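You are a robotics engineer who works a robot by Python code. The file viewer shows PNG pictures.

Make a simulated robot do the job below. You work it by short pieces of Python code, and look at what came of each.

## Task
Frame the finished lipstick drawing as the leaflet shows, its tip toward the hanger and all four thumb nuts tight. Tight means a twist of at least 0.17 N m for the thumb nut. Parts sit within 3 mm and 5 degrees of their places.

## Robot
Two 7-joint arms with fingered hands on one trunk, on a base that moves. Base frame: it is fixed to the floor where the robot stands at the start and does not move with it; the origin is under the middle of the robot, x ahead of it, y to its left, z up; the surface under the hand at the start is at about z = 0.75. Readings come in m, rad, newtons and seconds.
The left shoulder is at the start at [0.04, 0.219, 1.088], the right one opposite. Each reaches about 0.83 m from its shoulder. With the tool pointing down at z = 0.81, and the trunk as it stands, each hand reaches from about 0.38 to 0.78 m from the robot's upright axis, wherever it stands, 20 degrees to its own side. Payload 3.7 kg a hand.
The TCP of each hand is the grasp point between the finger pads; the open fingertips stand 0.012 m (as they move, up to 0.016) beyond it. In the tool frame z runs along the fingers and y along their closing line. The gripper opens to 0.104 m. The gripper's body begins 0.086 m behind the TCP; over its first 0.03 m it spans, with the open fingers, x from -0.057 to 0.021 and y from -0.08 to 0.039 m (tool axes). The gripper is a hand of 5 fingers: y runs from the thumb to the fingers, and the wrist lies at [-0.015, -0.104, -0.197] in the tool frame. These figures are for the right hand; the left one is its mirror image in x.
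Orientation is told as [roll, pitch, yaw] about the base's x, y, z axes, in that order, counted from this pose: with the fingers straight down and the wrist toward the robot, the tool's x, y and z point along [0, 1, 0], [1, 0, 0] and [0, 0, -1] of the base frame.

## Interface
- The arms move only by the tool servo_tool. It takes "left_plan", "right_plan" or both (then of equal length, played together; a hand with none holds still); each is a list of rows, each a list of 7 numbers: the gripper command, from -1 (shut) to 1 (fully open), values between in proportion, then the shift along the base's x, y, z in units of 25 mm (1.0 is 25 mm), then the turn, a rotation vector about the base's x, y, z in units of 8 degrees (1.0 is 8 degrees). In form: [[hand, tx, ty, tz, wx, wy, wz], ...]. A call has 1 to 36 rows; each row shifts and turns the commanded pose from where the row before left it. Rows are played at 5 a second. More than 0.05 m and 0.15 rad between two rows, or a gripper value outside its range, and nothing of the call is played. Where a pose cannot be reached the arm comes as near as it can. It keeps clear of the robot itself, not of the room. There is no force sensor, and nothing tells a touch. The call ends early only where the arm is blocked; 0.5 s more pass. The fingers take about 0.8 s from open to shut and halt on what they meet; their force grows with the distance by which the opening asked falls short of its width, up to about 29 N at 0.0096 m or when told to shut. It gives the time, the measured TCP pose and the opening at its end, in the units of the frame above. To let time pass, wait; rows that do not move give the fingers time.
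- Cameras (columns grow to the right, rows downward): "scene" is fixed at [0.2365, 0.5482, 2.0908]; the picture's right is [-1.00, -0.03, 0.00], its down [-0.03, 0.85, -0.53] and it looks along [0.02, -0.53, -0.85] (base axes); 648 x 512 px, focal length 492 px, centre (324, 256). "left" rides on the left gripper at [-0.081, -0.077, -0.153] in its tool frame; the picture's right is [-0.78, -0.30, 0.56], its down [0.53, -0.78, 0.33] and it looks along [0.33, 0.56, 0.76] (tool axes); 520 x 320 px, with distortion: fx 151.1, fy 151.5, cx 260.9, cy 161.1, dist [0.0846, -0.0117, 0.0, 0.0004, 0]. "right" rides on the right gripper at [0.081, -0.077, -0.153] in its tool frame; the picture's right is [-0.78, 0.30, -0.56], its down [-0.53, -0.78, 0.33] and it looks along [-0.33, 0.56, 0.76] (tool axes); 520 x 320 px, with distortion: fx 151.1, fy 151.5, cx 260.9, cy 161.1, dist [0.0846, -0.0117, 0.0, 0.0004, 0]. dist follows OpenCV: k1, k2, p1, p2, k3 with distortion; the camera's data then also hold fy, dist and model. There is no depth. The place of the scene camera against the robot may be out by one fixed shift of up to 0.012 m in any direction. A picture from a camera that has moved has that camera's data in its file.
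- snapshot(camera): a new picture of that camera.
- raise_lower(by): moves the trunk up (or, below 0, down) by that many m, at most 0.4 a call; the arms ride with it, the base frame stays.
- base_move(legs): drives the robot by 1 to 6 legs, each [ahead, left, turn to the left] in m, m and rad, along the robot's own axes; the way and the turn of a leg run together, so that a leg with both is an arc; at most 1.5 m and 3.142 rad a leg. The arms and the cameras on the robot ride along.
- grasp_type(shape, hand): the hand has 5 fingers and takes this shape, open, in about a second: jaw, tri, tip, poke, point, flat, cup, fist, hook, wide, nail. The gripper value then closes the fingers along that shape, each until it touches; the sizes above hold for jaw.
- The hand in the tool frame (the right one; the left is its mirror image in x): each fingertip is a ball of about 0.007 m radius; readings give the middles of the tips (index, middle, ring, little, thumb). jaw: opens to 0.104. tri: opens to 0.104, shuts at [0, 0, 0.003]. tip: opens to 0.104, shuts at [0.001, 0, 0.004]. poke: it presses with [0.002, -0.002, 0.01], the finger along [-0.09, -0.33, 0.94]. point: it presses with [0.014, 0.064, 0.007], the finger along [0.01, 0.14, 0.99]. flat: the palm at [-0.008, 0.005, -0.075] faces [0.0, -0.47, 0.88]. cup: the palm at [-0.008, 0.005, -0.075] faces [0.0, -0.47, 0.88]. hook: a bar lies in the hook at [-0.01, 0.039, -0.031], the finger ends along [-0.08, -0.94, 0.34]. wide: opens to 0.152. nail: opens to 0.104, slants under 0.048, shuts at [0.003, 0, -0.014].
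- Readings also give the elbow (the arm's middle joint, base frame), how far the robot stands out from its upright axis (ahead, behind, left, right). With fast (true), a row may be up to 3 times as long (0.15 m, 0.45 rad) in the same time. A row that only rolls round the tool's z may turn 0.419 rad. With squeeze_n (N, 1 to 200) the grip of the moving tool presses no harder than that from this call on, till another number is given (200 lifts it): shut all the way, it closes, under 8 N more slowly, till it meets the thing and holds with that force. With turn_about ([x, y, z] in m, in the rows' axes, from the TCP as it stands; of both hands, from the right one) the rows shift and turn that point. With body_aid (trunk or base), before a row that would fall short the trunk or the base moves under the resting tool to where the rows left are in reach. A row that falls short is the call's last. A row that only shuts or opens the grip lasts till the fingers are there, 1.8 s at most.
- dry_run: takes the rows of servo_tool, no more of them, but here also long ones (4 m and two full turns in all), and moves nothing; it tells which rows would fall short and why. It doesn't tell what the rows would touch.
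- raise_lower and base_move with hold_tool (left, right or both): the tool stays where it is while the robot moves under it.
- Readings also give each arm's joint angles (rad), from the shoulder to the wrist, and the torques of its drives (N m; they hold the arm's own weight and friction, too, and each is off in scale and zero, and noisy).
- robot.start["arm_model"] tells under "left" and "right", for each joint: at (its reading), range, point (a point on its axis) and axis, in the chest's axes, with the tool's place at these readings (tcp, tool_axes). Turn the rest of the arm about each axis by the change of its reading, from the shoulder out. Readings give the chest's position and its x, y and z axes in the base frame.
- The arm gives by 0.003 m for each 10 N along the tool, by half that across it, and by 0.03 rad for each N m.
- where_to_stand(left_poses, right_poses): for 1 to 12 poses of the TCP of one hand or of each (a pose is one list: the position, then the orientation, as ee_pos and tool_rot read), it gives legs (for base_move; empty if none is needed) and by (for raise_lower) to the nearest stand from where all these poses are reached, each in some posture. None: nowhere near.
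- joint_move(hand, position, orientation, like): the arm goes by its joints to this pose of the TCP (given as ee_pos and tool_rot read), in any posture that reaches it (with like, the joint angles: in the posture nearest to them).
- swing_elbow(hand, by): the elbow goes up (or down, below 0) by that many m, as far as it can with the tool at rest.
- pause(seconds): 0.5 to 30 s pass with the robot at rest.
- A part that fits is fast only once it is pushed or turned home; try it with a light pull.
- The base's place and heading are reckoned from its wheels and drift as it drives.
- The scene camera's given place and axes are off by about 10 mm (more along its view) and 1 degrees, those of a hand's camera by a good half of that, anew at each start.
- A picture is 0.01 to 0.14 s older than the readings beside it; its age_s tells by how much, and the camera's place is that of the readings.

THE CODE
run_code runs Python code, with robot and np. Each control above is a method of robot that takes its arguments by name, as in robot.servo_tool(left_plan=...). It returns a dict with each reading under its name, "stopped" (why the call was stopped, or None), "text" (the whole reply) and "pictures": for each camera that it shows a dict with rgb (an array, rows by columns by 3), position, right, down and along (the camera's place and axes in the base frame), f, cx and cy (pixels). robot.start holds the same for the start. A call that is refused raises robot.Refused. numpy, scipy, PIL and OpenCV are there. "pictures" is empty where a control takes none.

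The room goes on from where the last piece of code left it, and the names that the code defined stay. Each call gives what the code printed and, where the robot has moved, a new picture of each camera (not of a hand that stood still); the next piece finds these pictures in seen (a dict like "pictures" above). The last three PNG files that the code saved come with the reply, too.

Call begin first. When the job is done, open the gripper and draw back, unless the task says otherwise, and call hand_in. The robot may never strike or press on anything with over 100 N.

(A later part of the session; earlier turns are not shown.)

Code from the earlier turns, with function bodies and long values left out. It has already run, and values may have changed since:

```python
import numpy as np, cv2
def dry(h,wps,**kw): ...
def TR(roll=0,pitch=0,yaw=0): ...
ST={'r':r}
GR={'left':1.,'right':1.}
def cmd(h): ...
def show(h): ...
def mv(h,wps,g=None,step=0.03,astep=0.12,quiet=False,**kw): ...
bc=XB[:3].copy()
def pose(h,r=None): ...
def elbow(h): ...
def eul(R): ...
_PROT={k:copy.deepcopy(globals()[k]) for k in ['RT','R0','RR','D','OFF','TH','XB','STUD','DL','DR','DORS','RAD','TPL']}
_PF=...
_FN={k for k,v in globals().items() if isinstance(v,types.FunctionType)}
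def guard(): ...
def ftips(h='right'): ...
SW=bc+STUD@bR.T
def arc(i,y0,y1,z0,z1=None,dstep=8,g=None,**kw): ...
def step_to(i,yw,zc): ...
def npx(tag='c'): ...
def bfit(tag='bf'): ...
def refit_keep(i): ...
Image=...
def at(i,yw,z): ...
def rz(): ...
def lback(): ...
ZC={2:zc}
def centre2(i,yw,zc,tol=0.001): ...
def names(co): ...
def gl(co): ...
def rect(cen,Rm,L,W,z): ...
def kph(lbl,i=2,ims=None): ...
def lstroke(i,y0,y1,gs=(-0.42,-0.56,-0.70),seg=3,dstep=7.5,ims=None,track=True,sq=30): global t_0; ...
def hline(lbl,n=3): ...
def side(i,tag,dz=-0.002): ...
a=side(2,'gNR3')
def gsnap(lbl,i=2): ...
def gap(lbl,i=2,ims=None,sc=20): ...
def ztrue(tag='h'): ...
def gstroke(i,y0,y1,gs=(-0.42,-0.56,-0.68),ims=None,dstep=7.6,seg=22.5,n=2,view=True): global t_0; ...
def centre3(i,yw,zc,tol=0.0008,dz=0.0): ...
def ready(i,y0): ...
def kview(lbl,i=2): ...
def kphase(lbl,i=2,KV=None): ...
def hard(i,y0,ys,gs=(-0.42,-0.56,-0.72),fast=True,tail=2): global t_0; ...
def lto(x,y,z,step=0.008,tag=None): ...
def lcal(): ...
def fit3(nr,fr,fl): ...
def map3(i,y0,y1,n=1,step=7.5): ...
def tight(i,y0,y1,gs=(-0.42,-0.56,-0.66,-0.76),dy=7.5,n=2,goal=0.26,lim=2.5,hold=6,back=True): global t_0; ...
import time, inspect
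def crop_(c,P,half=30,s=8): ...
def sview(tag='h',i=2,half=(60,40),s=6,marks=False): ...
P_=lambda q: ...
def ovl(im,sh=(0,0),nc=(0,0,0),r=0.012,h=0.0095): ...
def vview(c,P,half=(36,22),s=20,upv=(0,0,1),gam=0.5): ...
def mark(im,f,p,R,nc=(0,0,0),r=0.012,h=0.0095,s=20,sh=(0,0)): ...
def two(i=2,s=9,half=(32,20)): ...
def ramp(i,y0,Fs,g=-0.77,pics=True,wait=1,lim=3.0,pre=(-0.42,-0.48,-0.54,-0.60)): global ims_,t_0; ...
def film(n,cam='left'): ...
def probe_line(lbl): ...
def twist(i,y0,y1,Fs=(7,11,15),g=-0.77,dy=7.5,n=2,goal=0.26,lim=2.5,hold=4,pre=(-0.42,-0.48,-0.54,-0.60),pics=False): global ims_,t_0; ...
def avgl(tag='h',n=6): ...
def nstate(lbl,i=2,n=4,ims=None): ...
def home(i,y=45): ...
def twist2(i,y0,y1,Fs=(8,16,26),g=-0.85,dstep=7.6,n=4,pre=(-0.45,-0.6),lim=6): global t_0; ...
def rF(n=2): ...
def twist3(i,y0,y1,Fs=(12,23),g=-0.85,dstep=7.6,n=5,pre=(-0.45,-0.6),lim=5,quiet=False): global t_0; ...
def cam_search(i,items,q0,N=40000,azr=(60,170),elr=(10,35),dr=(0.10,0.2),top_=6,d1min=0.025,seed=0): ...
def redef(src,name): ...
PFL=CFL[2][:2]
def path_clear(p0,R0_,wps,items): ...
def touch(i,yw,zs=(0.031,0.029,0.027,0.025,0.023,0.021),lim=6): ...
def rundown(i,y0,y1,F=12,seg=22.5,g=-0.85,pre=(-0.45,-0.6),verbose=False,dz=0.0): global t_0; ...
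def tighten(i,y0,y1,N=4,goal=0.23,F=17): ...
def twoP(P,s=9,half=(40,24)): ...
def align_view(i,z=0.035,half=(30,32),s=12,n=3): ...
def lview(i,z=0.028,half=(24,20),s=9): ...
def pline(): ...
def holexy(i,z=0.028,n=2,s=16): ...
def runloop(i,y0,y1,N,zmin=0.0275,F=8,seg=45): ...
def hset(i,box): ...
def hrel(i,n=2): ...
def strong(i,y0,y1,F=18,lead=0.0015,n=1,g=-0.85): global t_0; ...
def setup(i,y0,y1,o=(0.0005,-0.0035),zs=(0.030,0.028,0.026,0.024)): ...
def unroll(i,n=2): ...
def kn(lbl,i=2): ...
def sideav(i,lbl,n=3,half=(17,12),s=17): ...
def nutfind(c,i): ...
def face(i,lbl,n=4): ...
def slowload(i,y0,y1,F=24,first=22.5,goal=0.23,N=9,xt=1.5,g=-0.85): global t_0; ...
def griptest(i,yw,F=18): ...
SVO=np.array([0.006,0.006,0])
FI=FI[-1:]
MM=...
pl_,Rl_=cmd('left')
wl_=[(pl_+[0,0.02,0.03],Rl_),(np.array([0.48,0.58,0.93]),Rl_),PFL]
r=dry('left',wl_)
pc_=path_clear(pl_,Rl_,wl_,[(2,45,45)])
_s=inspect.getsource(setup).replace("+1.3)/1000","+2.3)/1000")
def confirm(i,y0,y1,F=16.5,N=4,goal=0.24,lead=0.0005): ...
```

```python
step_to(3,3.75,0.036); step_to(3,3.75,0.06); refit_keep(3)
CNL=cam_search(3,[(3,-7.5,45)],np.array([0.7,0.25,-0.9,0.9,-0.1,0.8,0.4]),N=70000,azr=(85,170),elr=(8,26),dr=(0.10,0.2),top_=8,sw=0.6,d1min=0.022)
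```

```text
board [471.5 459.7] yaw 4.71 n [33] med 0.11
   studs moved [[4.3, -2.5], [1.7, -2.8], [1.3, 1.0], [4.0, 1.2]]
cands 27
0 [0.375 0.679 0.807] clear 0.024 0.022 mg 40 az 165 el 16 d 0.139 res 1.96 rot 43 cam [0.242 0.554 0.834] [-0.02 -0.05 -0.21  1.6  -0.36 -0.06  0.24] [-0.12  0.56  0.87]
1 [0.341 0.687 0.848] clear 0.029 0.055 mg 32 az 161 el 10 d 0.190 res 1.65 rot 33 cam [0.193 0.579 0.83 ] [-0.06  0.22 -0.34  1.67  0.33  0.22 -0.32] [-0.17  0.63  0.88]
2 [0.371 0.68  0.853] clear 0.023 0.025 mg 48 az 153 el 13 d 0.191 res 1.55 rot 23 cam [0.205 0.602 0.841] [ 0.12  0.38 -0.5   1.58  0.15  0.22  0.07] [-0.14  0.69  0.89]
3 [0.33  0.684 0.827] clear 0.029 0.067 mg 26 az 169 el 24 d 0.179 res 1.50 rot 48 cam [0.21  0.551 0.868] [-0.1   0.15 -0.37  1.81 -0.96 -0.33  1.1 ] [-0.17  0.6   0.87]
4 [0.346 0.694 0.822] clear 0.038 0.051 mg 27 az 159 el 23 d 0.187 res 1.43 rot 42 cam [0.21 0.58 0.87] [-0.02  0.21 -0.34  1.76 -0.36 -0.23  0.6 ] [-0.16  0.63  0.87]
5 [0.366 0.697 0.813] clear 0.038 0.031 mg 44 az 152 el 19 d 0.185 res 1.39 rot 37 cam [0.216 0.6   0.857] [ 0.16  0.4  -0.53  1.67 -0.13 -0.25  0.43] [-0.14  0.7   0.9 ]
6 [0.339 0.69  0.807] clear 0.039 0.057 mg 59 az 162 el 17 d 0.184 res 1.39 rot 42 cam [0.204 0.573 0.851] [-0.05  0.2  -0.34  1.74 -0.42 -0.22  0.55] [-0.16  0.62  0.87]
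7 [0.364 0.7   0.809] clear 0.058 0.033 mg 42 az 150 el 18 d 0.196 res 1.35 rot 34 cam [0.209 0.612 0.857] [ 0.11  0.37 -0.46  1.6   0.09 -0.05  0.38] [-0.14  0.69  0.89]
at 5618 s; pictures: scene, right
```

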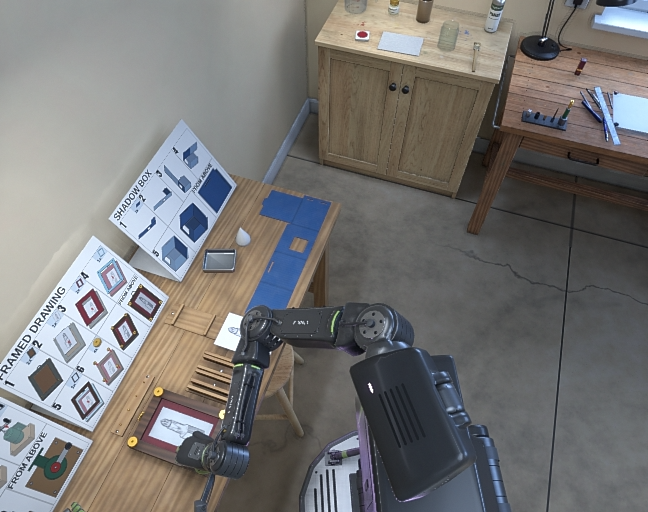

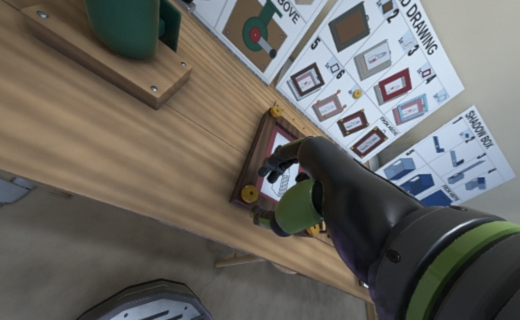

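```python
qL=np.array(ST['r']['left_joint angles']); CNL2=cam_search(3,[(3,-7.5,45)],qL,N=120000,azr=(80,120),elr=(12,30),dr=(0.12,0.22),top_=8,sw=0.55,d1min=0.022,seed=3)
```

```text
cands 55
0 [0.505 0.57  0.883] clear 0.025 0.020 mg 31 az 107 el 28 d 0.139 res 2.44 rot 45 cam [0.334 0.636 0.862] [ 0.95  0.24 -1.17  0.91 -0.52  0.68  0.62] [0.06 0.74 1.01]
1 [0.486 0.594 0.905] clear 0.027 0.027 mg 33 az 112 el 27 d 0.164 res 2.14 rot 47 cam [0.316 0.655 0.869] [ 0.91  0.37 -1.14  1.09 -0.49  0.61  0.54] [0.03 0.77 1.01]
2 [0.486 0.583 0.896] clear 0.025 0.021 mg 41 az 113 el 27 d 0.158 res 2.09 rot 42 cam [0.316 0.649 0.868] [ 0.91  0.32 -1.14  0.99 -0.46  0.71  0.61] [0.04 0.75 1.01]
3 [0.418 0.59  0.949] clear 0.032 0.024 mg 34 az 117 el 25 d 0.219 res 2.04 rot 41 cam [0.279 0.695 0.889] [ 0.96  0.23 -1.13  0.59 -0.13  1.47  0.82] [0.07 0.74 1.01]
4 [0.486 0.581 0.9  ] clear 0.035 0.023 mg 50 az 108 el 24 d 0.163 res 1.97 rot 49 cam [0.325 0.661 0.863] [ 0.93  0.29 -1.13  0.94 -0.48  0.81  0.51] [0.05 0.75 1.01]
5 [0.459 0.613 0.943] clear 0.039 0.022 mg 32 az 102 el 19 d 0.216 res 1.91 rot 52 cam [0.329 0.719 0.866] [ 1.05  0.18 -1.16  0.45 -0.24  1.45  0.34] [0.09 0.73 1.04]
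6 [0.454 0.606 0.958] clear 0.024 0.045 mg 42 az 100 el 22 d 0.219 res 1.93 rot 61 cam [0.334 0.72  0.877] [ 1.02  0.3  -1.15  0.74 -0.3   1.28  0.23] [0.06 0.76 1.03]
7 [0.479 0.61  0.925] clear 0.040 0.029 mg 28 az 108 el 27 d 0.199 res 1.87 rot 45 cam [0.316 0.687 0.888] [ 0.96  0.36 -1.11  0.96 -0.45  0.86  0.59] [0.04 0.77 1.02]
at 5618 s; pictures: none, as the robot has not moved
```

```python
arc(3,3.75,45,0.06); PNL=CNL2[4][:2]; pl_,Rl_=cmd('left'); wl_=[(PNL[0]+[0,0.01,0.035],PNL[1]),PNL]; r=dry('left',wl_); pc_=path_clear(pl_,Rl_,wl_,[(3,45,45)]); print(r[:30],pc_); assert 'every row' in r and pc_.min()>0.018
mv('left',wl_,step=0.012,astep=0.1,quiet=True); show('left'); print(elbow('left')); c=avgl('n',4); im,f=vview(c,SW[3]+[0,0,0.014],half=(36,24),s=20,gam=0.6); Image.fromarray(im).save('/tmp/a.png'); print(c['position'])
```

```text
every row is in reach
left fin [0.035 0.023]
left p [0.4878 0.5812 0.8977] rpy [ 59.6 -31.2 -94.6] err [ 1.6  0.6 -2.5 -0.2 -0.1 -0. ] open 0.0002 q [ 1.01  0.32 -1.32  0.94 -0.24  0.77  0.39] t 5623.2
[0.0548 0.761  1.03  ]
[0.3281 0.6642 0.858 ]
at 5623 s; pictures: scene, right, left, a.png
```

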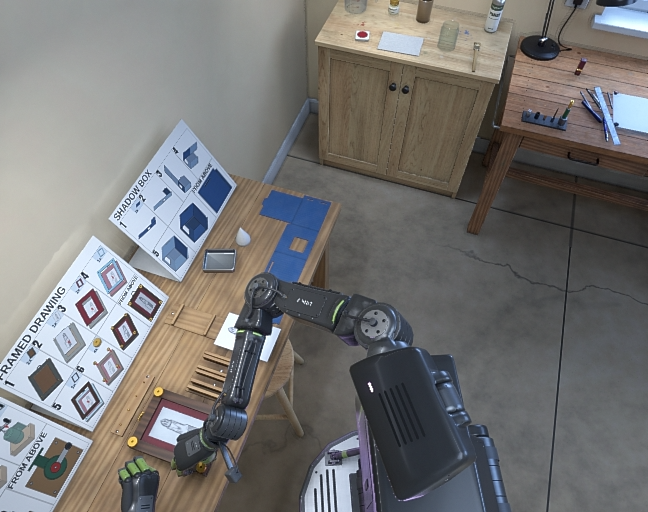

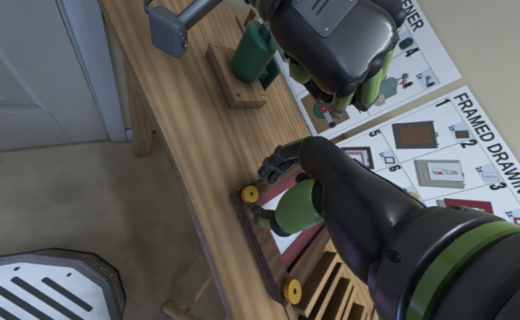

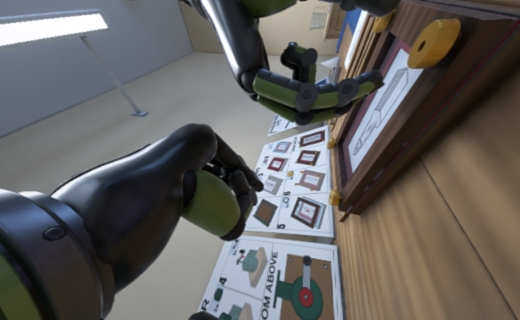

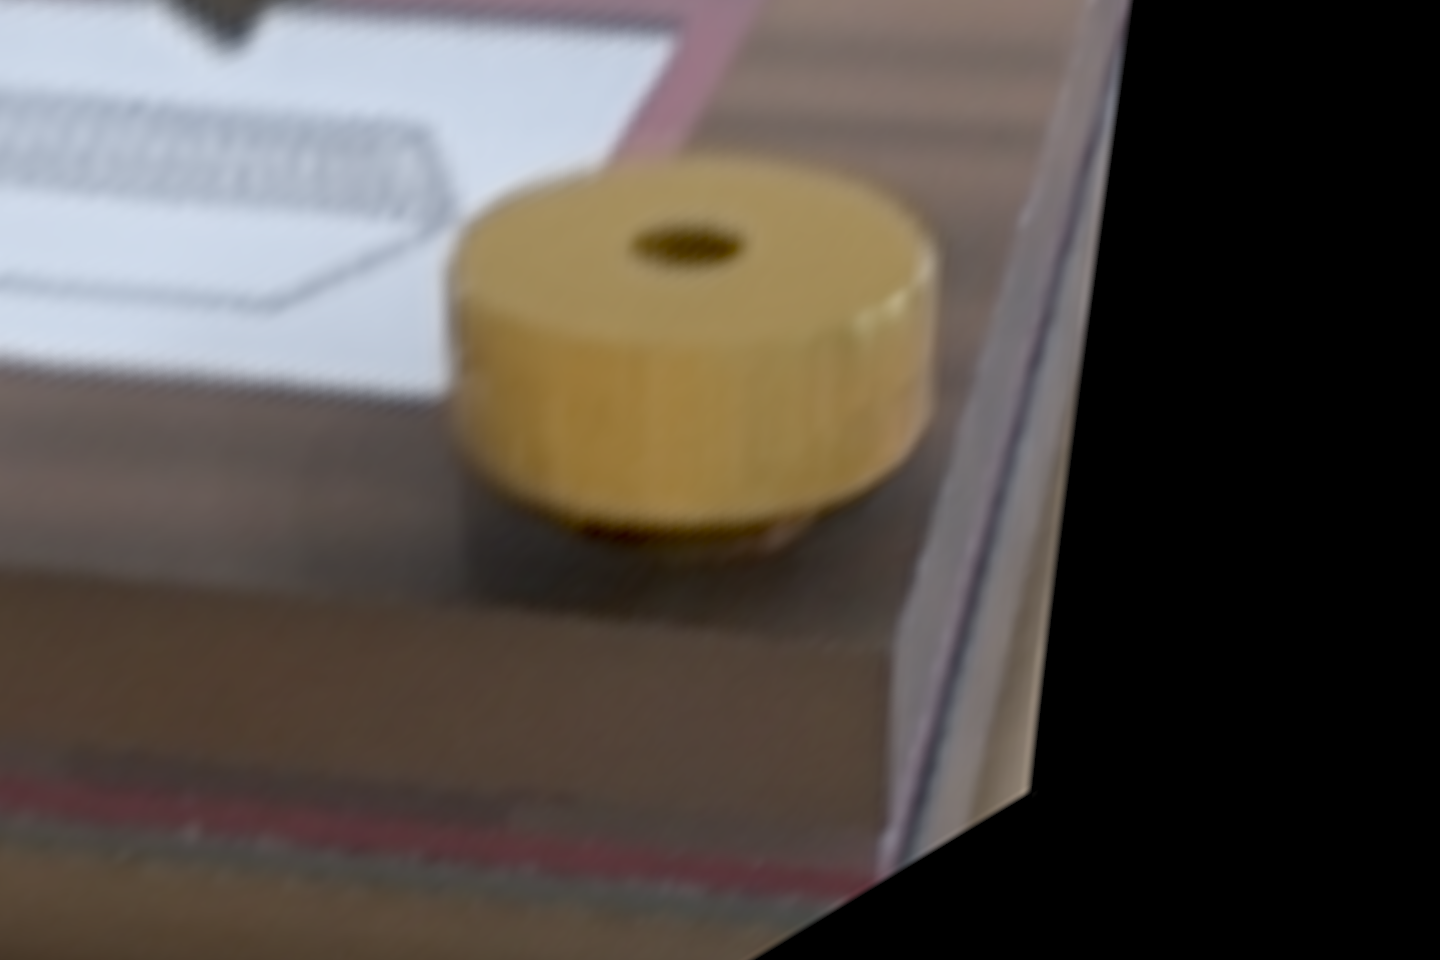

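```python
import inspect
print(SVO, ZC, GR)
SVO=np.zeros(3)
n0=ready(3,45); print(n0, 'read',rz()*1000)
home(3,7.5)
IM=[]
IM.append(sideav(3,'a'))
Image.fromarray(IM[0]).save('/tmp/a.png')
```

```text
[0.006 0.006 0.   ] {2: 0.0305, 3: 0.03, 0: 0.0288, 1: 0.029} {'left': 1.0, 'right': -0.3}
[0.4965 2.0376] read 26.671427571245076
at 5630 s; pictures: scene, right, a.png
```

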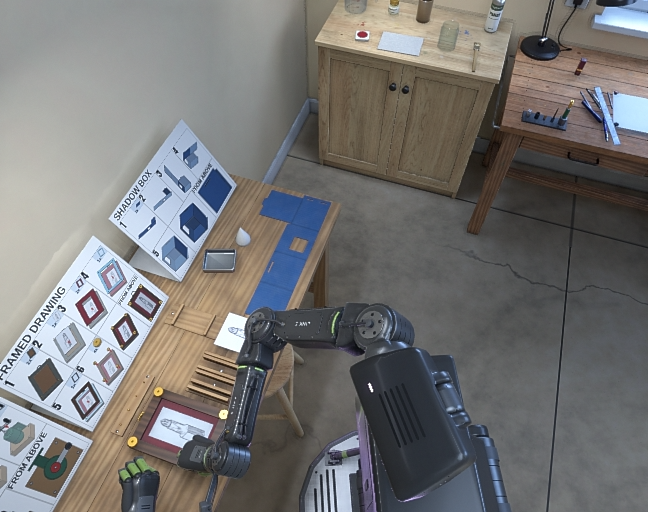

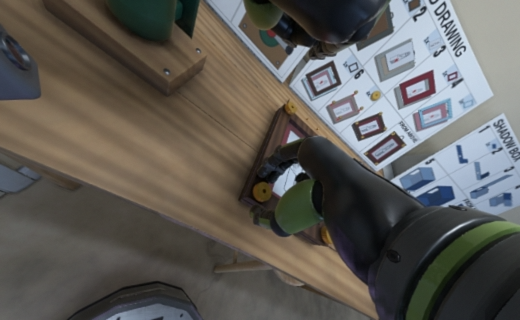

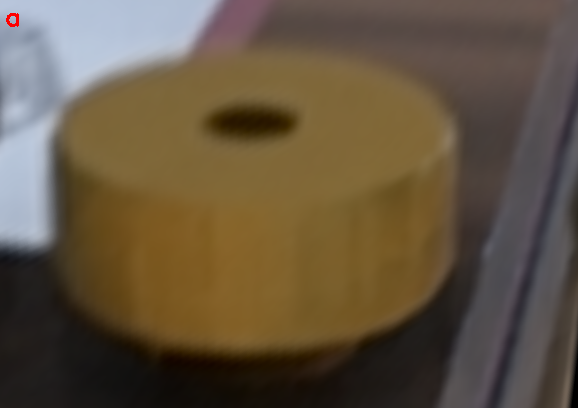

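```python
src=inspect.getsource(face).replace("np.linspace(80,200,720)","np.linspace(50,170,720)").replace("def face(","def faceNL(")
exec(src)
ZC[3]=0.0313
home(3,7.5); print('read',rz()*1000)
FI=[faceNL(3,'before')]
r_=strong(3,45,3.75,F=17.5,lead=0.0005,n=1); print('read',rz()*1000)
step_to(3,7.5,ZC[3])
FI.append(faceNL(3,'after1'))
Image.fromarray(np.vstack(FI)).save('/tmp/a.png')
```

```text
read 28.071427571245145
   face before H [ 2.7 -1.4 26.5] az 107.2
end shut [0.9 3.3] Mz 0.14 th 0.3| Mz 0.28 th -3.8 nut [-2.1  2.7] ix [ 9. 12.] mid [-9. 18.] F [-1.  1.  2.]| open Mz -0.02
read 28.67142757124508
   face after1 H [ 1.3 -2.3 27.6] az 106.9
at 5644 s; pictures: scene, right, a.png
```

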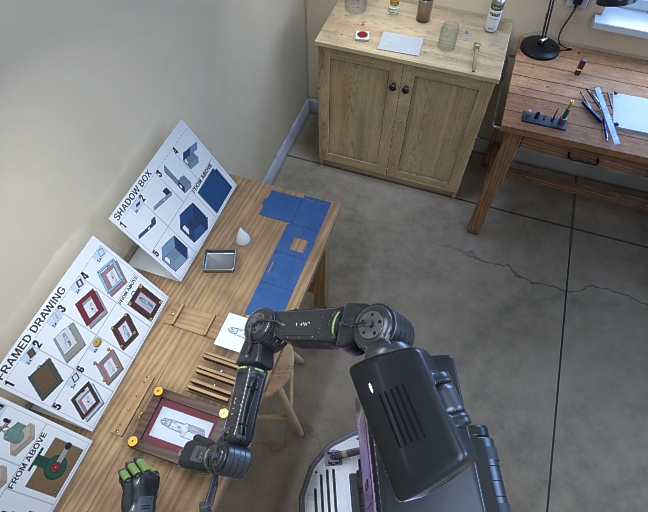

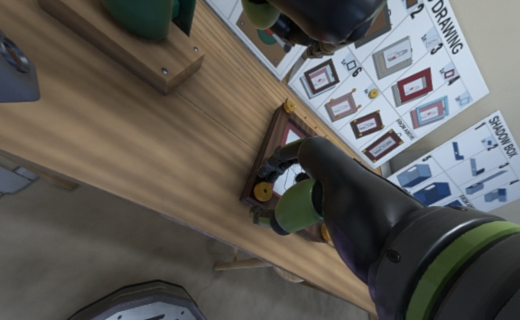

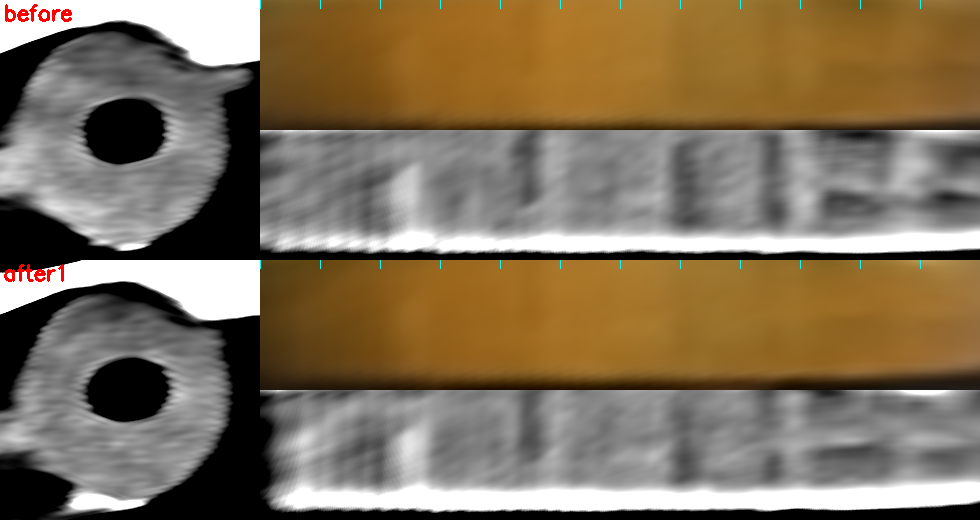

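```python
r_=strong(3,45,7.5,F=17.5,lead=0.0005,n=1); print('read',rz()*1000)
step_to(3,7.5,ZC[3])
FI.append(faceNL(3,'after2'))
Image.fromarray(np.vstack(FI)).save('/tmp/a.png')
```

```text
end shut [1.7 1.9] Mz 0.04 th 0.4| Mz 0.20 th -2.9 nut [-1.4  1.7] ix [ 9. 13.] mid [-7. 17.] F [-2.  2.  0.]| open Mz -0.03
read 28.57142757124509
   face after2 H [ 1.8 -2.2 27.6] az 106.9
at 5655 s; pictures: scene, right, a.png
```

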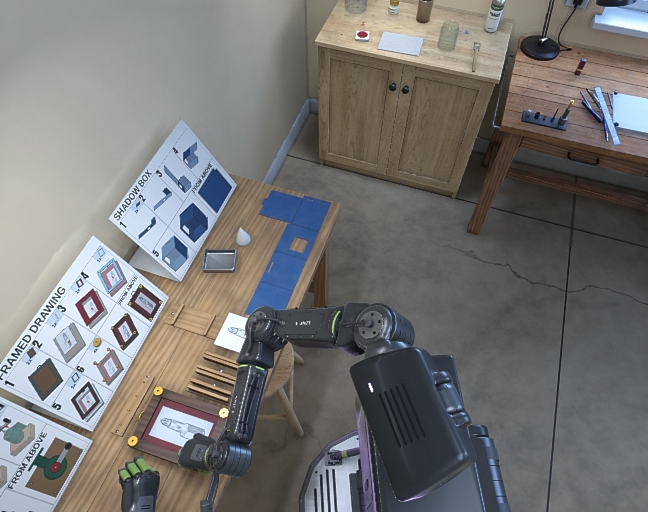

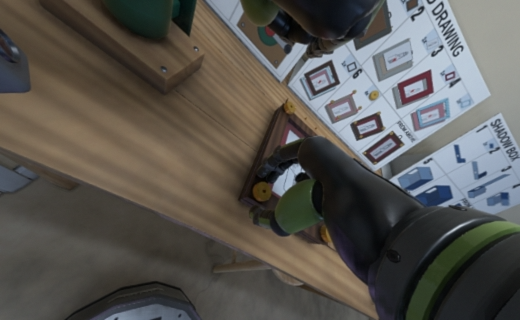

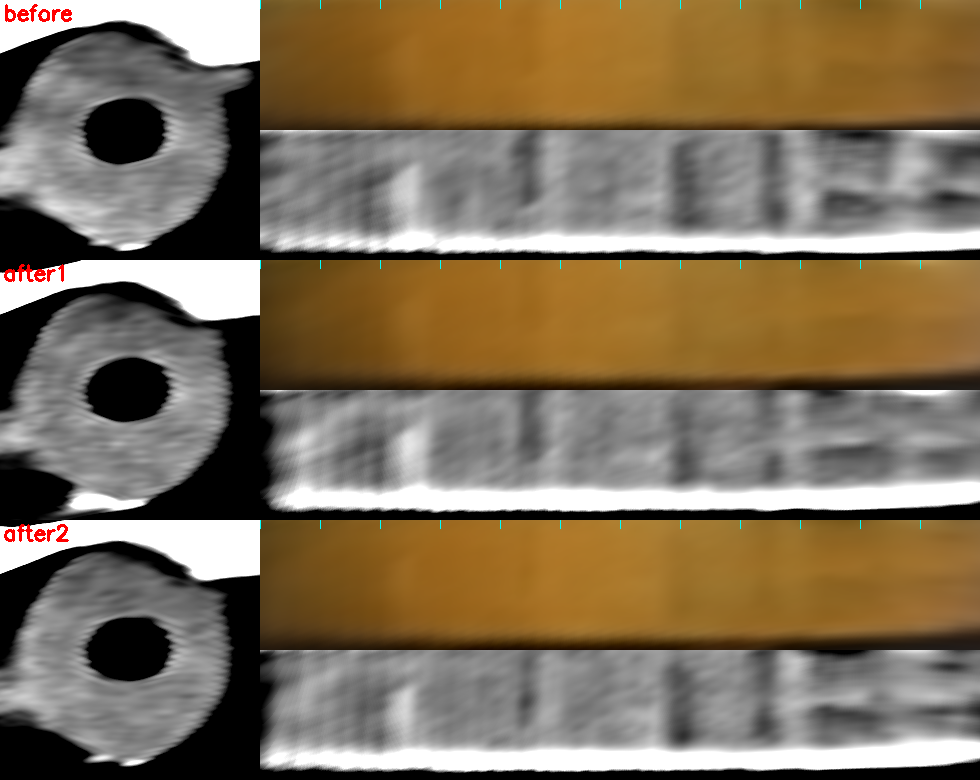

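```python
r_=strong(3,45,0,F=19.5,lead=0.0005,n=1); print('read',rz()*1000)
if r_[0]!='lost':
    step_to(3,7.5,ZC[3])
    FI.append(faceNL(3,'after3'))
    Image.fromarray(np.vstack(FI[-3:])).save('/tmp/a.png')
```

```text
end shut [1.9 2. ] Mz 0.03 th 0.0| Mz 0.12 th -2.8 nut [1.5 1.6] ix [11. 13.] mid [-8. 17.] F [-1. -0. -2.]| open Mz 0.02
read 30.371427571245114
   face after3 H [ 3.9 -1.4 27.3] az 107.8
at 5667 s; pictures: scene, a.png
```

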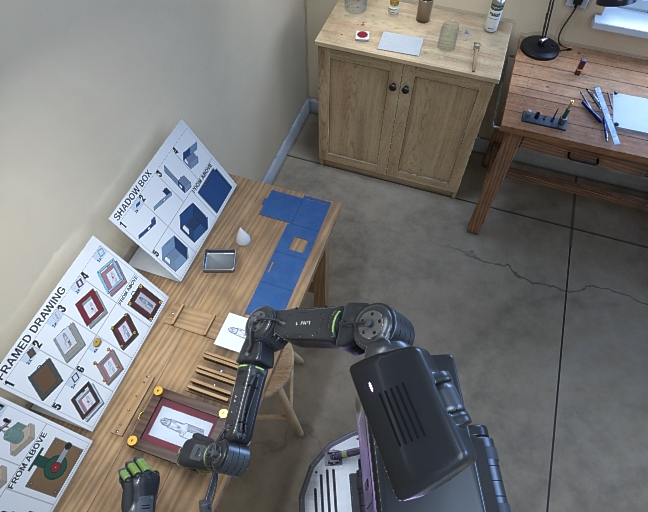

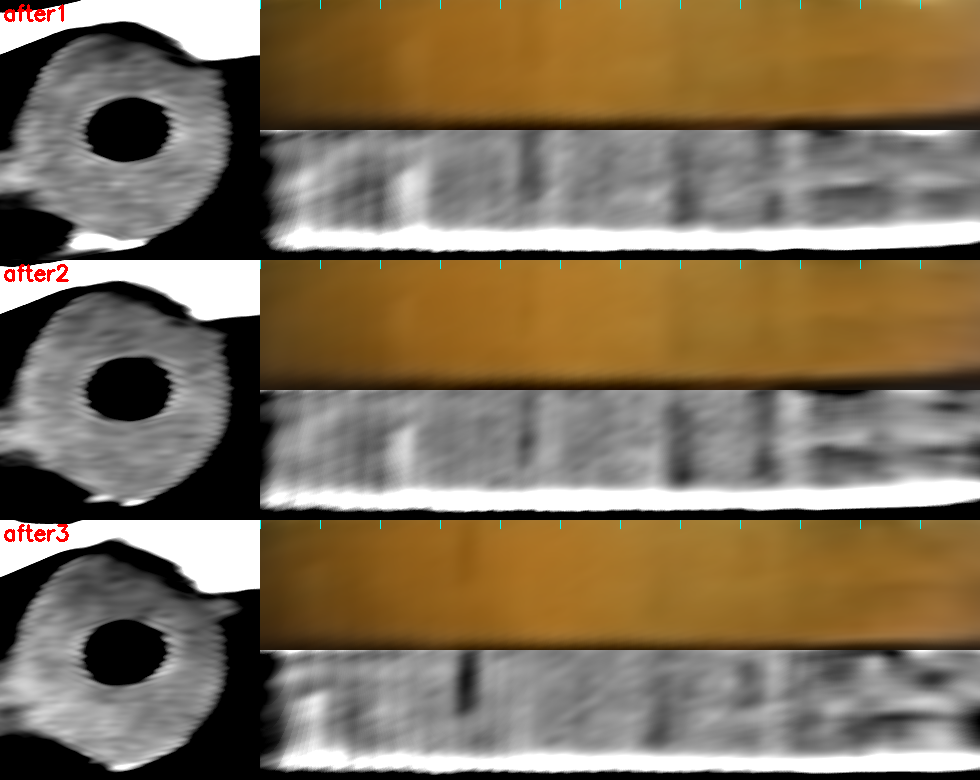

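```python
print('read',rz()*1000, np.round(ftips()*1000,1), npx())
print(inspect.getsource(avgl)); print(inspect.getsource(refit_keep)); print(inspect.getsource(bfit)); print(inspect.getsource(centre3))
a=sideav(3,'now',n=6,half=(20,14),s=20)
Image.fromarray(a).save('/tmp/a.png')
```

```text
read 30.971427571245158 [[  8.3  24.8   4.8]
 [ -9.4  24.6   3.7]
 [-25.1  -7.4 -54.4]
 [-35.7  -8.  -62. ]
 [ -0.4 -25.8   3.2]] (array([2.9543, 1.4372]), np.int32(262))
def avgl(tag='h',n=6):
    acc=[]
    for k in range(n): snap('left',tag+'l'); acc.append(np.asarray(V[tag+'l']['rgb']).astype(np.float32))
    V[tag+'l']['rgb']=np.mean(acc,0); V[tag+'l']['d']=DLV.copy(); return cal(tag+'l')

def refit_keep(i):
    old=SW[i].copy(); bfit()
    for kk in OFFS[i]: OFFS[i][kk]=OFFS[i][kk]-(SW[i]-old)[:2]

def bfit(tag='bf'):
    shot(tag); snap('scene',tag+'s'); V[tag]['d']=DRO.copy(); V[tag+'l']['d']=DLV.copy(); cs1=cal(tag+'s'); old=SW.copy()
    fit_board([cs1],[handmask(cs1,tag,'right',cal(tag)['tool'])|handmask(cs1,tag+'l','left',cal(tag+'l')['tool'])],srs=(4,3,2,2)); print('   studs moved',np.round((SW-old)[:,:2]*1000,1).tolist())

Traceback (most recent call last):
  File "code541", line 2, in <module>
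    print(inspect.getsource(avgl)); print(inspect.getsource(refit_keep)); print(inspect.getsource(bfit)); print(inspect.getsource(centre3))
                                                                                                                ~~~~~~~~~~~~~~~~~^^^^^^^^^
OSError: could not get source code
at 5667 s; pictures: none, as the robot has not moved
```

```python
a=sideav(3,'now',n=6,half=(20,14),s=20)
Image.fromarray(a).save('/tmp/a.png')
n0=ready(3,45); print(n0,'read',rz()*1000)
home(3,7.5); print('read',rz()*1000)
T=touch(3,7.5,zs=(0.031,0.029,0.027,0.025),lim=3)
```

```text
[0.5548 1.0028] read 29.371427571245114
read 28.271427571245123
   cmd 31.0 read 27.1 F [ 0.2 -0.1 -0.4] tipz [4.8 3.7 3.2]
   cmd 29.0 read 27.1 F [0.3 0.1 0.2] tipz [4.8 3.7 3.2]
   cmd 27.0 read 25.6 F [-0.2 -0.1  2.5] tipz [4.8 3.7 3.2]
   cmd 25.0 read 25.4 F [ 0.6 -1.6  6. ] tipz [3.6 3.7 3.2]
at 5679 s; pictures: scene, a.png
```

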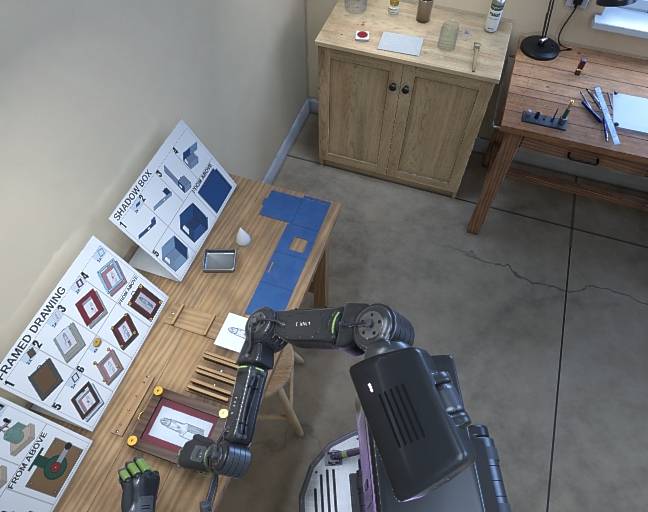

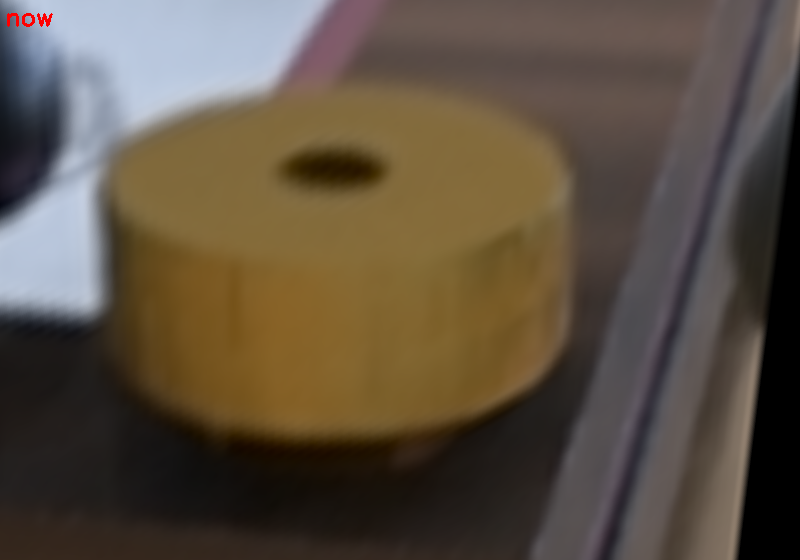

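```python
ZC[3]=0.0305
step_to(3,7.5,ZC[3]); print('read',rz()*1000)
FI=[faceNL(3,'b')]
for k in range(2):
    r_=strong(3,45,3.75,F=18.5,lead=0.0005,n=1); print('read',rz()*1000)
    if r_[0]=='lost': break
    step_to(3,7.5,ZC[3])
    FI.append(faceNL(3,'s%d'%k))
    if r_[0]!='end': break
Image.fromarray(np.vstack(FI[-3:])).save('/tmp/a.png')
```

```text
Traceback (most recent call last):
  File "code263", line 13, in step_to
    def step_to(i,yw,zc): return mv('right',[at(i,yw,zc)],step=0.01,astep=0.149,quiet=True)
                                 ~~^^^^^^^^^^^^^^^^^^^^^^^^^^^^^^^^^^^^^^^^^^^^^^^^^^^^^^^^
  File "code123", line 11, in play
    guard(); return _play0(h,rows,**kw)
    ~~~~~^^
  File "code154", line 16, in guard
    _g0()
    ~~~^^
  File "code123", line 8, in guard
    assert globals()[k] is v, 'global %s was overwritten'%k
           ^^^^^^^^^^^^^^^^^
AssertionError: global T was overwritten
at 5679 s; pictures: scene
```

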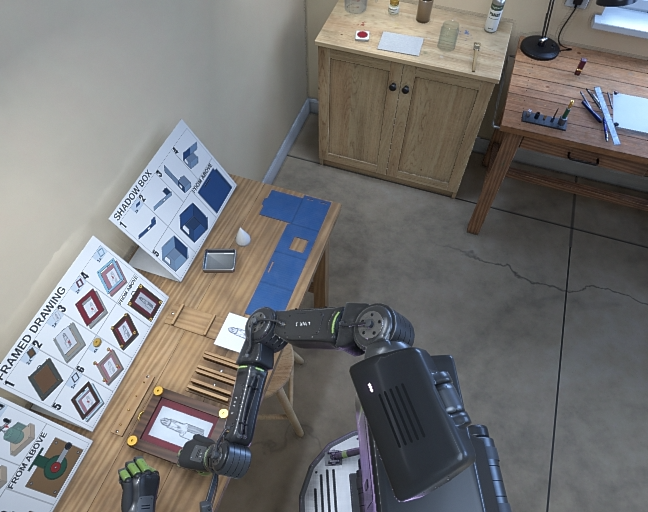

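```python
print(_PROT.keys())
T=_PROT['T']; guard()
print(cmd('right')[0], pose('right')[0], at(3,7.5,0.033)[0])
```

```text
dict_keys(['RT', 'R0', 'RR', 'D', 'OFF', 'TH', 'XB', 'STUD', 'DL', 'DR', 'DORS', 'RAD', 'TPL'])
Traceback (most recent call last):
  File "code544", line 2, in <module>
    T=_PROT['T']; guard()
      ~~~~~^^^^^
KeyError: 'T'
at 5679 s; pictures: none, as the robot has not moved
```

```python
print(list(_PF.keys())); print(list(_FN.keys())[:200] if hasattr(_FN,'keys') else _FN)
```

```text
['B', 'T', 'Bp', 'Tp', 'Rx', 'Ry', 'Rz', 'rv', 'eul', 'TR', 'cmd', 'pose', 'err', 'adv', 'safe', 'path_rows', 'rows_to', 'keep', 'cal', 'proj', 'ray', 'onz', 'tri', 'up', 'top', 'tile', 'under', 'show', 'sync', 'Rot', 'V', 'ST', 'CMD', 'GR']
{'outline', 'ik', 'lfit', 'sync', 'tipsW', 'inhand', 'look', 'ortho_arr', 'detect', 'ortho', 'safe', 'pxscale', 'holes_img', 'about', 'pview', 'rv', 'watch', 'sc', 'gaussian_filter', 'put', 'up', 'keep', 'toolpose', 'fit_flat', 'upright', 'tex_fit', 'Rint', 'proj', 'px', 'used_nonfunc', 'edge_res', 'locate', 'TR', 'hold', 'interp', 'tri', 'solve', 'qs3', 'feat', 'fitgen', 'nudge', 'jmove', 'camR', 'top', 'pov', 'path_rows', 'rackE', 'arc', 'tipsov', 'cardE', 'qshow', 'cmd', 'tool_for', 'enh', 'fit_plate', 'recenter', 'pose', 'elbow', 'qview', 'grip', 'amap', 'qshow2', 'mkcam', 'near_edge', 'map_coordinates', 'rview', 'fk', 'tipmask', 'err', 'card_both', 'gview', 'se2', 'model', 'Ry', 'Rz', 'rows_to', 'reframe', 'rfit', 'wsnap', 'both', 'Rx', 'onz', 'corner', 'R2rpy', 'boxd', 'sols', 'overlay', 'dimg', 'rect_edges', 'Tp', 'chest', 'vert', 'edge_pt', 'ray', 'pfit', '_camR0', 'card_edges', 'T', 'camK', 'least_squares', 'arm_pts', 'plate_at', 'polymask', 'mv', 'board_edges', 'dry', 'rpy2R', 'open_keep', '_play0', 'go', 'under',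 'plate_edges', 'rr', 'card_at', 'sidegrip', 'show', 'Bp', 'finger_to', 'collect', 'reg', 'report', 'rect', 'aligned', 'guard', 'mts', 'play', 'eul', 'lims', 'cal', 'sheet', 'rest_guess', 'll', 'snap', 'find_edge', 'clear_frame', 'adv', 'box_sil', 'fakecam', '_feat0', 'B', 'tile', 'rel', 'matE', 'handmask'}
at 5679 s; pictures: none, as the robot has not moved
```

```python
T=_PF['T']; guard()
print(cmd('right')[0], pose('right')[0], at(3,7.5,0.033)[0])
```

```text
[0.3715 0.5133 0.7991] [0.3704 0.5158 0.7973] [0.3715 0.5133 0.7991]
at 5679 s; pictures: none, as the robot has not moved
```

```python
ZC[3]=0.0305
step_to(3,7.5,ZC[3]); print('read',rz()*1000)
FI=[faceNL(3,'b')]
for k in range(2):
    r_=strong(3,45,3.75,F=18.5,lead=0.0005,n=1); print('read',rz()*1000)
    if r_[0]=='lost': break
    step_to(3,7.5,ZC[3])
    FI.append(faceNL(3,'s%d'%k))
    if r_[0]!='end': break
Image.fromarray(np.vstack(FI[-3:])).save('/tmp/a.png')
```

```text
read 28.37142757124511
   face b H [ 3.7 -1.4 27.3] az 107.7
end shut [2. 2.] Mz 0.06 th -0.5| Mz 0.33 th -5.3 nut [2.3 1. ] ix [10. 13.] mid [-10.  13.] F [ 1. -0.  1.]| open Mz -0.10
read 28.57142757124509
   face s0 H [ 5.1 -1.1 27.4] az 108.3
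lost shut [1.2 2.4] Mz 0.07 th 0.2| Mz 0.07 th 7.5 nut [99. 99.] ix [ 7. 10.] mid [-9. 10.] F [ 0. -3.  0.]| open Mz 0.02
read 52.47142757124512
at 5709 s; pictures: scene, right, a.png
```

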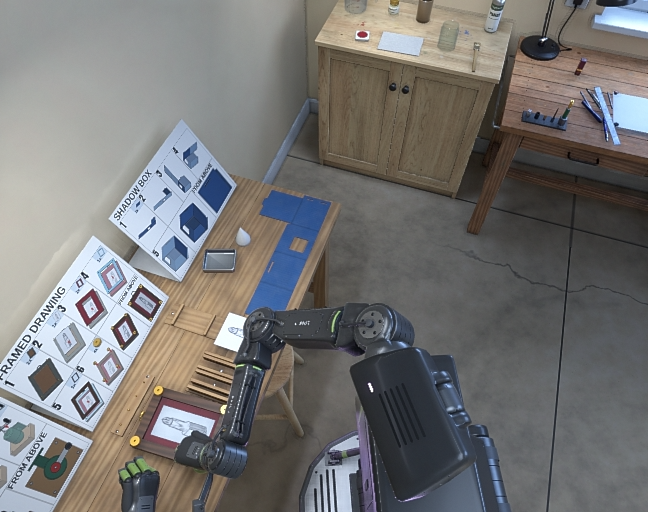

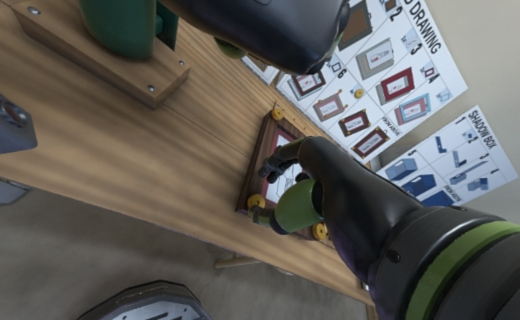

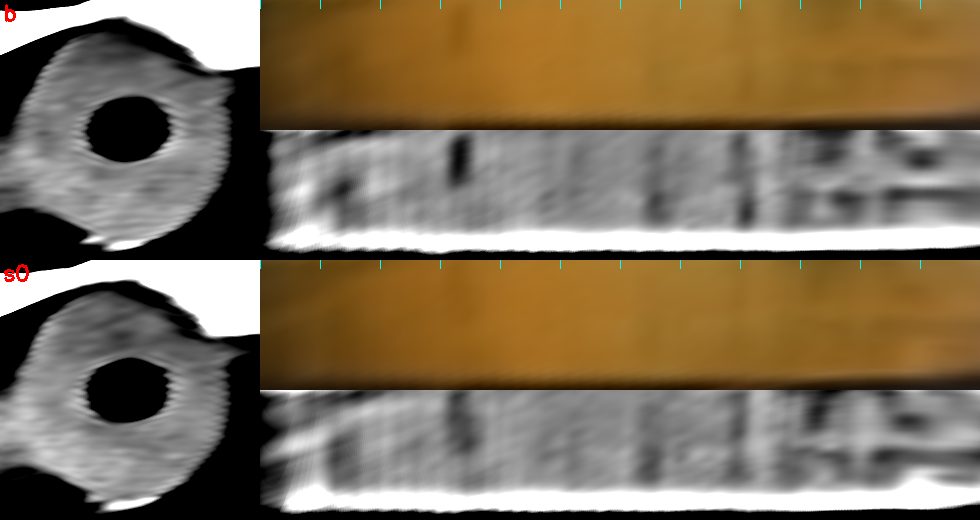

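```python
mv('right',[at(3,3.75,0.085)],step=0.012,quiet=True)
bfit(); print(bc, SW)
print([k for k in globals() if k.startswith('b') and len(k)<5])
```

```text
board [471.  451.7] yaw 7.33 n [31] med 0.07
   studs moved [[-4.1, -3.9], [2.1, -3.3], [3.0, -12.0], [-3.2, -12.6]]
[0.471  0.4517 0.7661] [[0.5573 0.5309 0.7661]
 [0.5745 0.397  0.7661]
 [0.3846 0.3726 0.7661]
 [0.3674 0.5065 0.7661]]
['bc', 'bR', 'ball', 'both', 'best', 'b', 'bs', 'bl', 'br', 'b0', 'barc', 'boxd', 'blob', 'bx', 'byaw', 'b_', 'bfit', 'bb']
at 5710 s; pictures: scene, right
```

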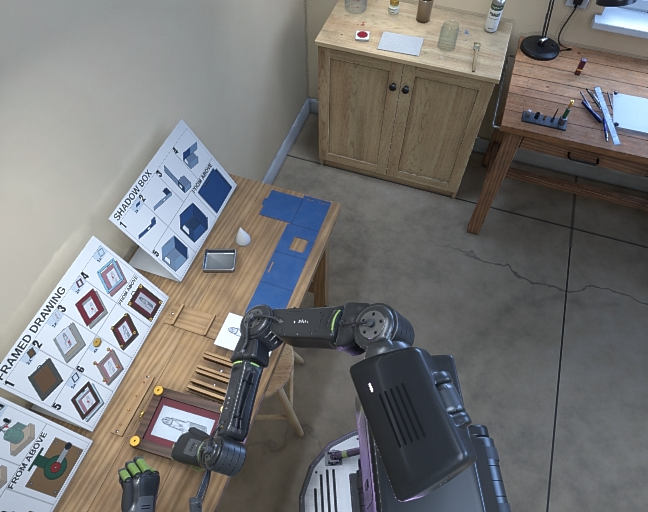

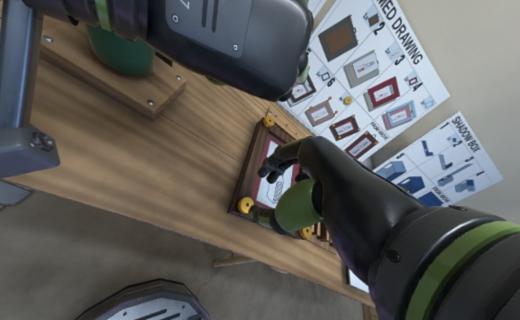

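```python
FI.append(faceNL(3,'afterslip',n=8))
Image.fromarray(np.vstack(FI[-3:])).save('/tmp/a.png')
Image.fromarray(sideav(3,'now',n=6,half=(22,16),s=20)).save('/tmp/b.png')
```

```text
face afterslip H [ 1.  -1.6 26.2] az 104.7
at 5710 s; pictures: a.png, b.png
```

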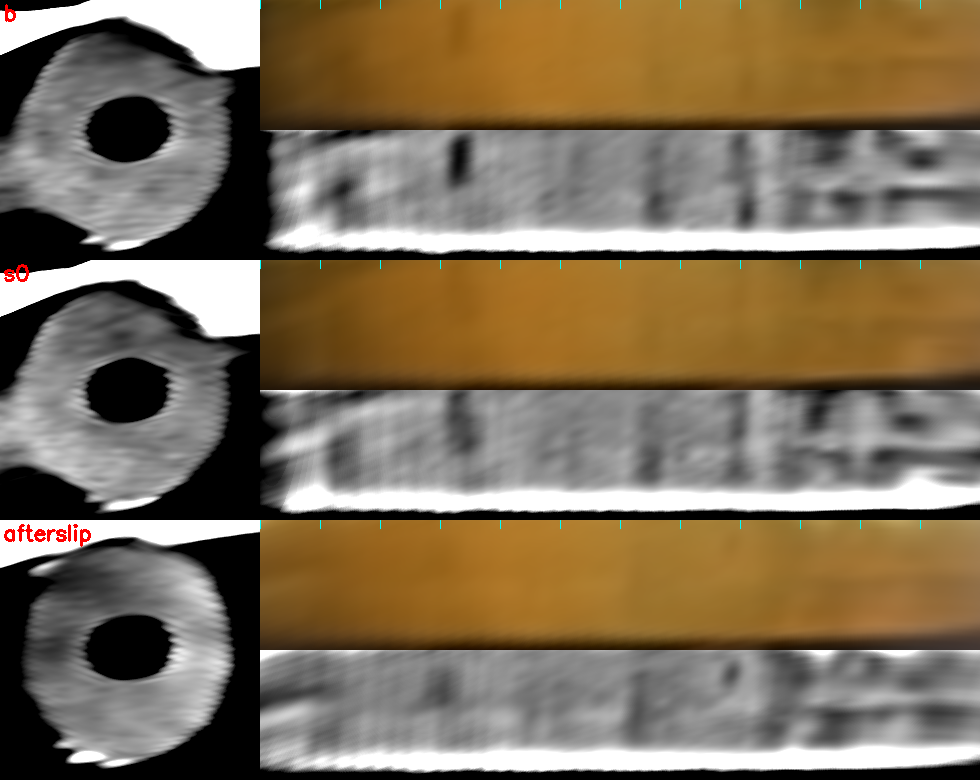

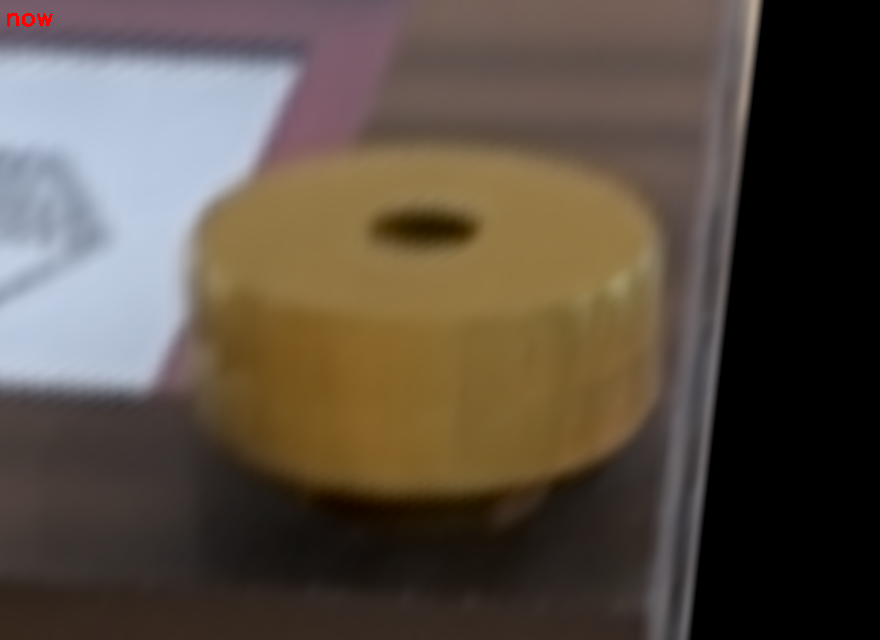

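```python
wps=[(PNL[0]+[0,0.01,0.035],PNL[1]),PFL]
print(PFL[0],eul(PFL[1]),PNL[0],eul(PNL[1]))
print(dry('left',wps))
```

```text
[0.5313 0.6999 0.943 ] [113.17  -6.6   67.81] [0.4862 0.5806 0.9002] [130.15 -47.57  36.69]
every row is in reach
left fingertips at the last pose, as now bent (base frame): [[0.751, 0.453, 0.939], [0.723, 0.492, 0.956], [0.728, 0.509, 0.958], [0.732, 0.522, 0.96], [0.717, 0.477, 0.953]]
at 5710 s; pictures: scene
```

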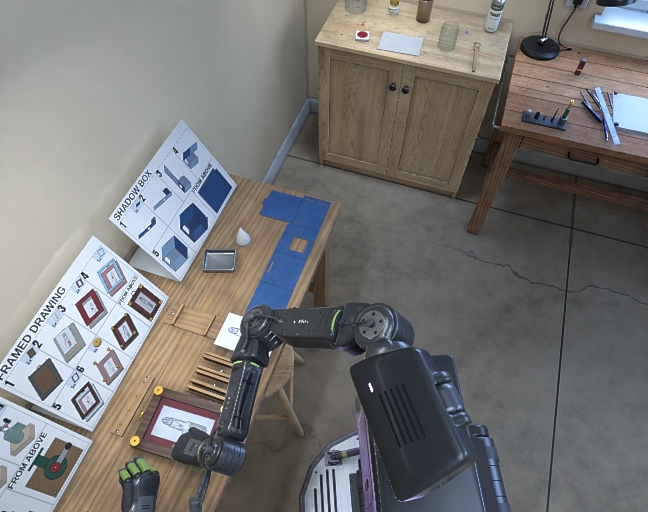

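```python
p_,R_=cmd('right')
mv('right',[(np.array([0.40,0.44,0.865]),R_)],step=0.015,quiet=True)
p0_,R0__=cmd('left')
print(path_clear(p0_,R0__,wps,[(2,0,0)]))
mv('left',wps,step=0.012,astep=0.08)
print(elbow('left'))
```

```text
[0.123 0.023]
left p [0.5305 0.6972 0.9404] rpy [ 16.6 -65.8 -37.2] err [-0.8 -2.7 -2.6  0.2  0.1  0.2] open 0.0002 q [ 0.94  0.29 -1.05  0.74  0.12  0.71  0.7 ] t 5715.9
[0.0499 0.7524 1.012 ]
at 5716 s; pictures: scene, right, left
```

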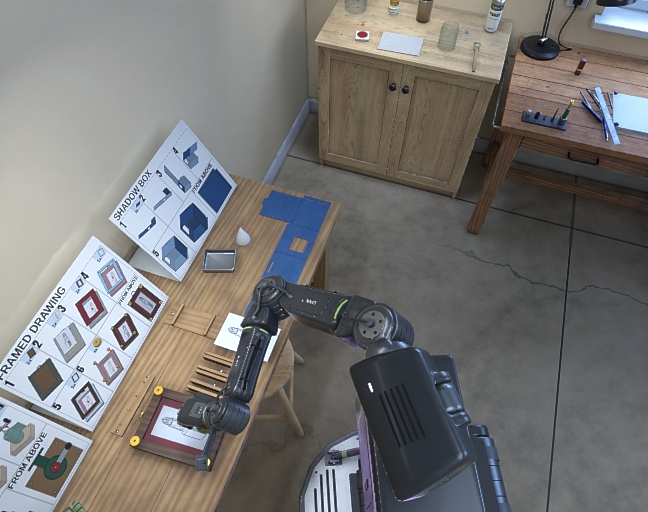

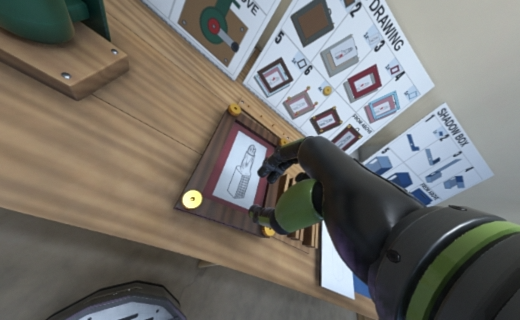

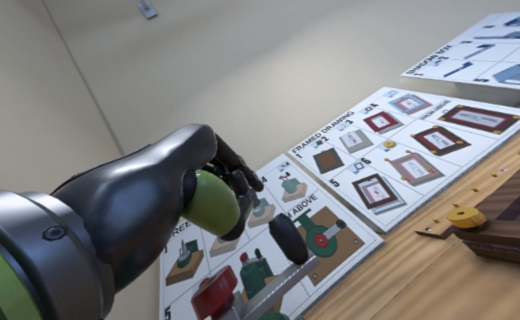

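```python
bfit()
print(dry('right',[at(0,45,0.075),at(0,45,0.06)])[:60], path_clear(PFL[0],PFL[1],[PFL],[(0,52,0)]))
setup(0,45,0,o=(-0.003,-0.003),zs=(0.030,0.028,0.026,0.024))
print('read',rz()*1000)
```

```text
board [470.8 451.2] yaw 7.90 n [23] med 0.13
   studs moved [[-1.0, 0.4], [0.4, 0.5], [0.6, -1.4], [-0.7, -1.5]]
Traceback (most recent call last):
  File "code552", line 2, in <module>
    print(dry('right',[at(0,45,0.075),at(0,45,0.06)])[:60], path_clear(PFL[0],PFL[1],[PFL],[(0,52,0)]))
                                                            ~~~~~~~~~~^^^^^^^^^^^^^^^^^^^^^^^^^^^^^^^^
  File "code477", line 5, in path_clear
    SP,SR=sweep(items); worst=(9,9)
          ~~~~~^^^^^^^
  File "code396", line 10, in sweep
    return np.vstack(P_),np.tile(RKr,len(P_))
           ~~~~~~~~~^^^^
ValueError: need at least one array to concatenate
at 5716 s; pictures: scene
```

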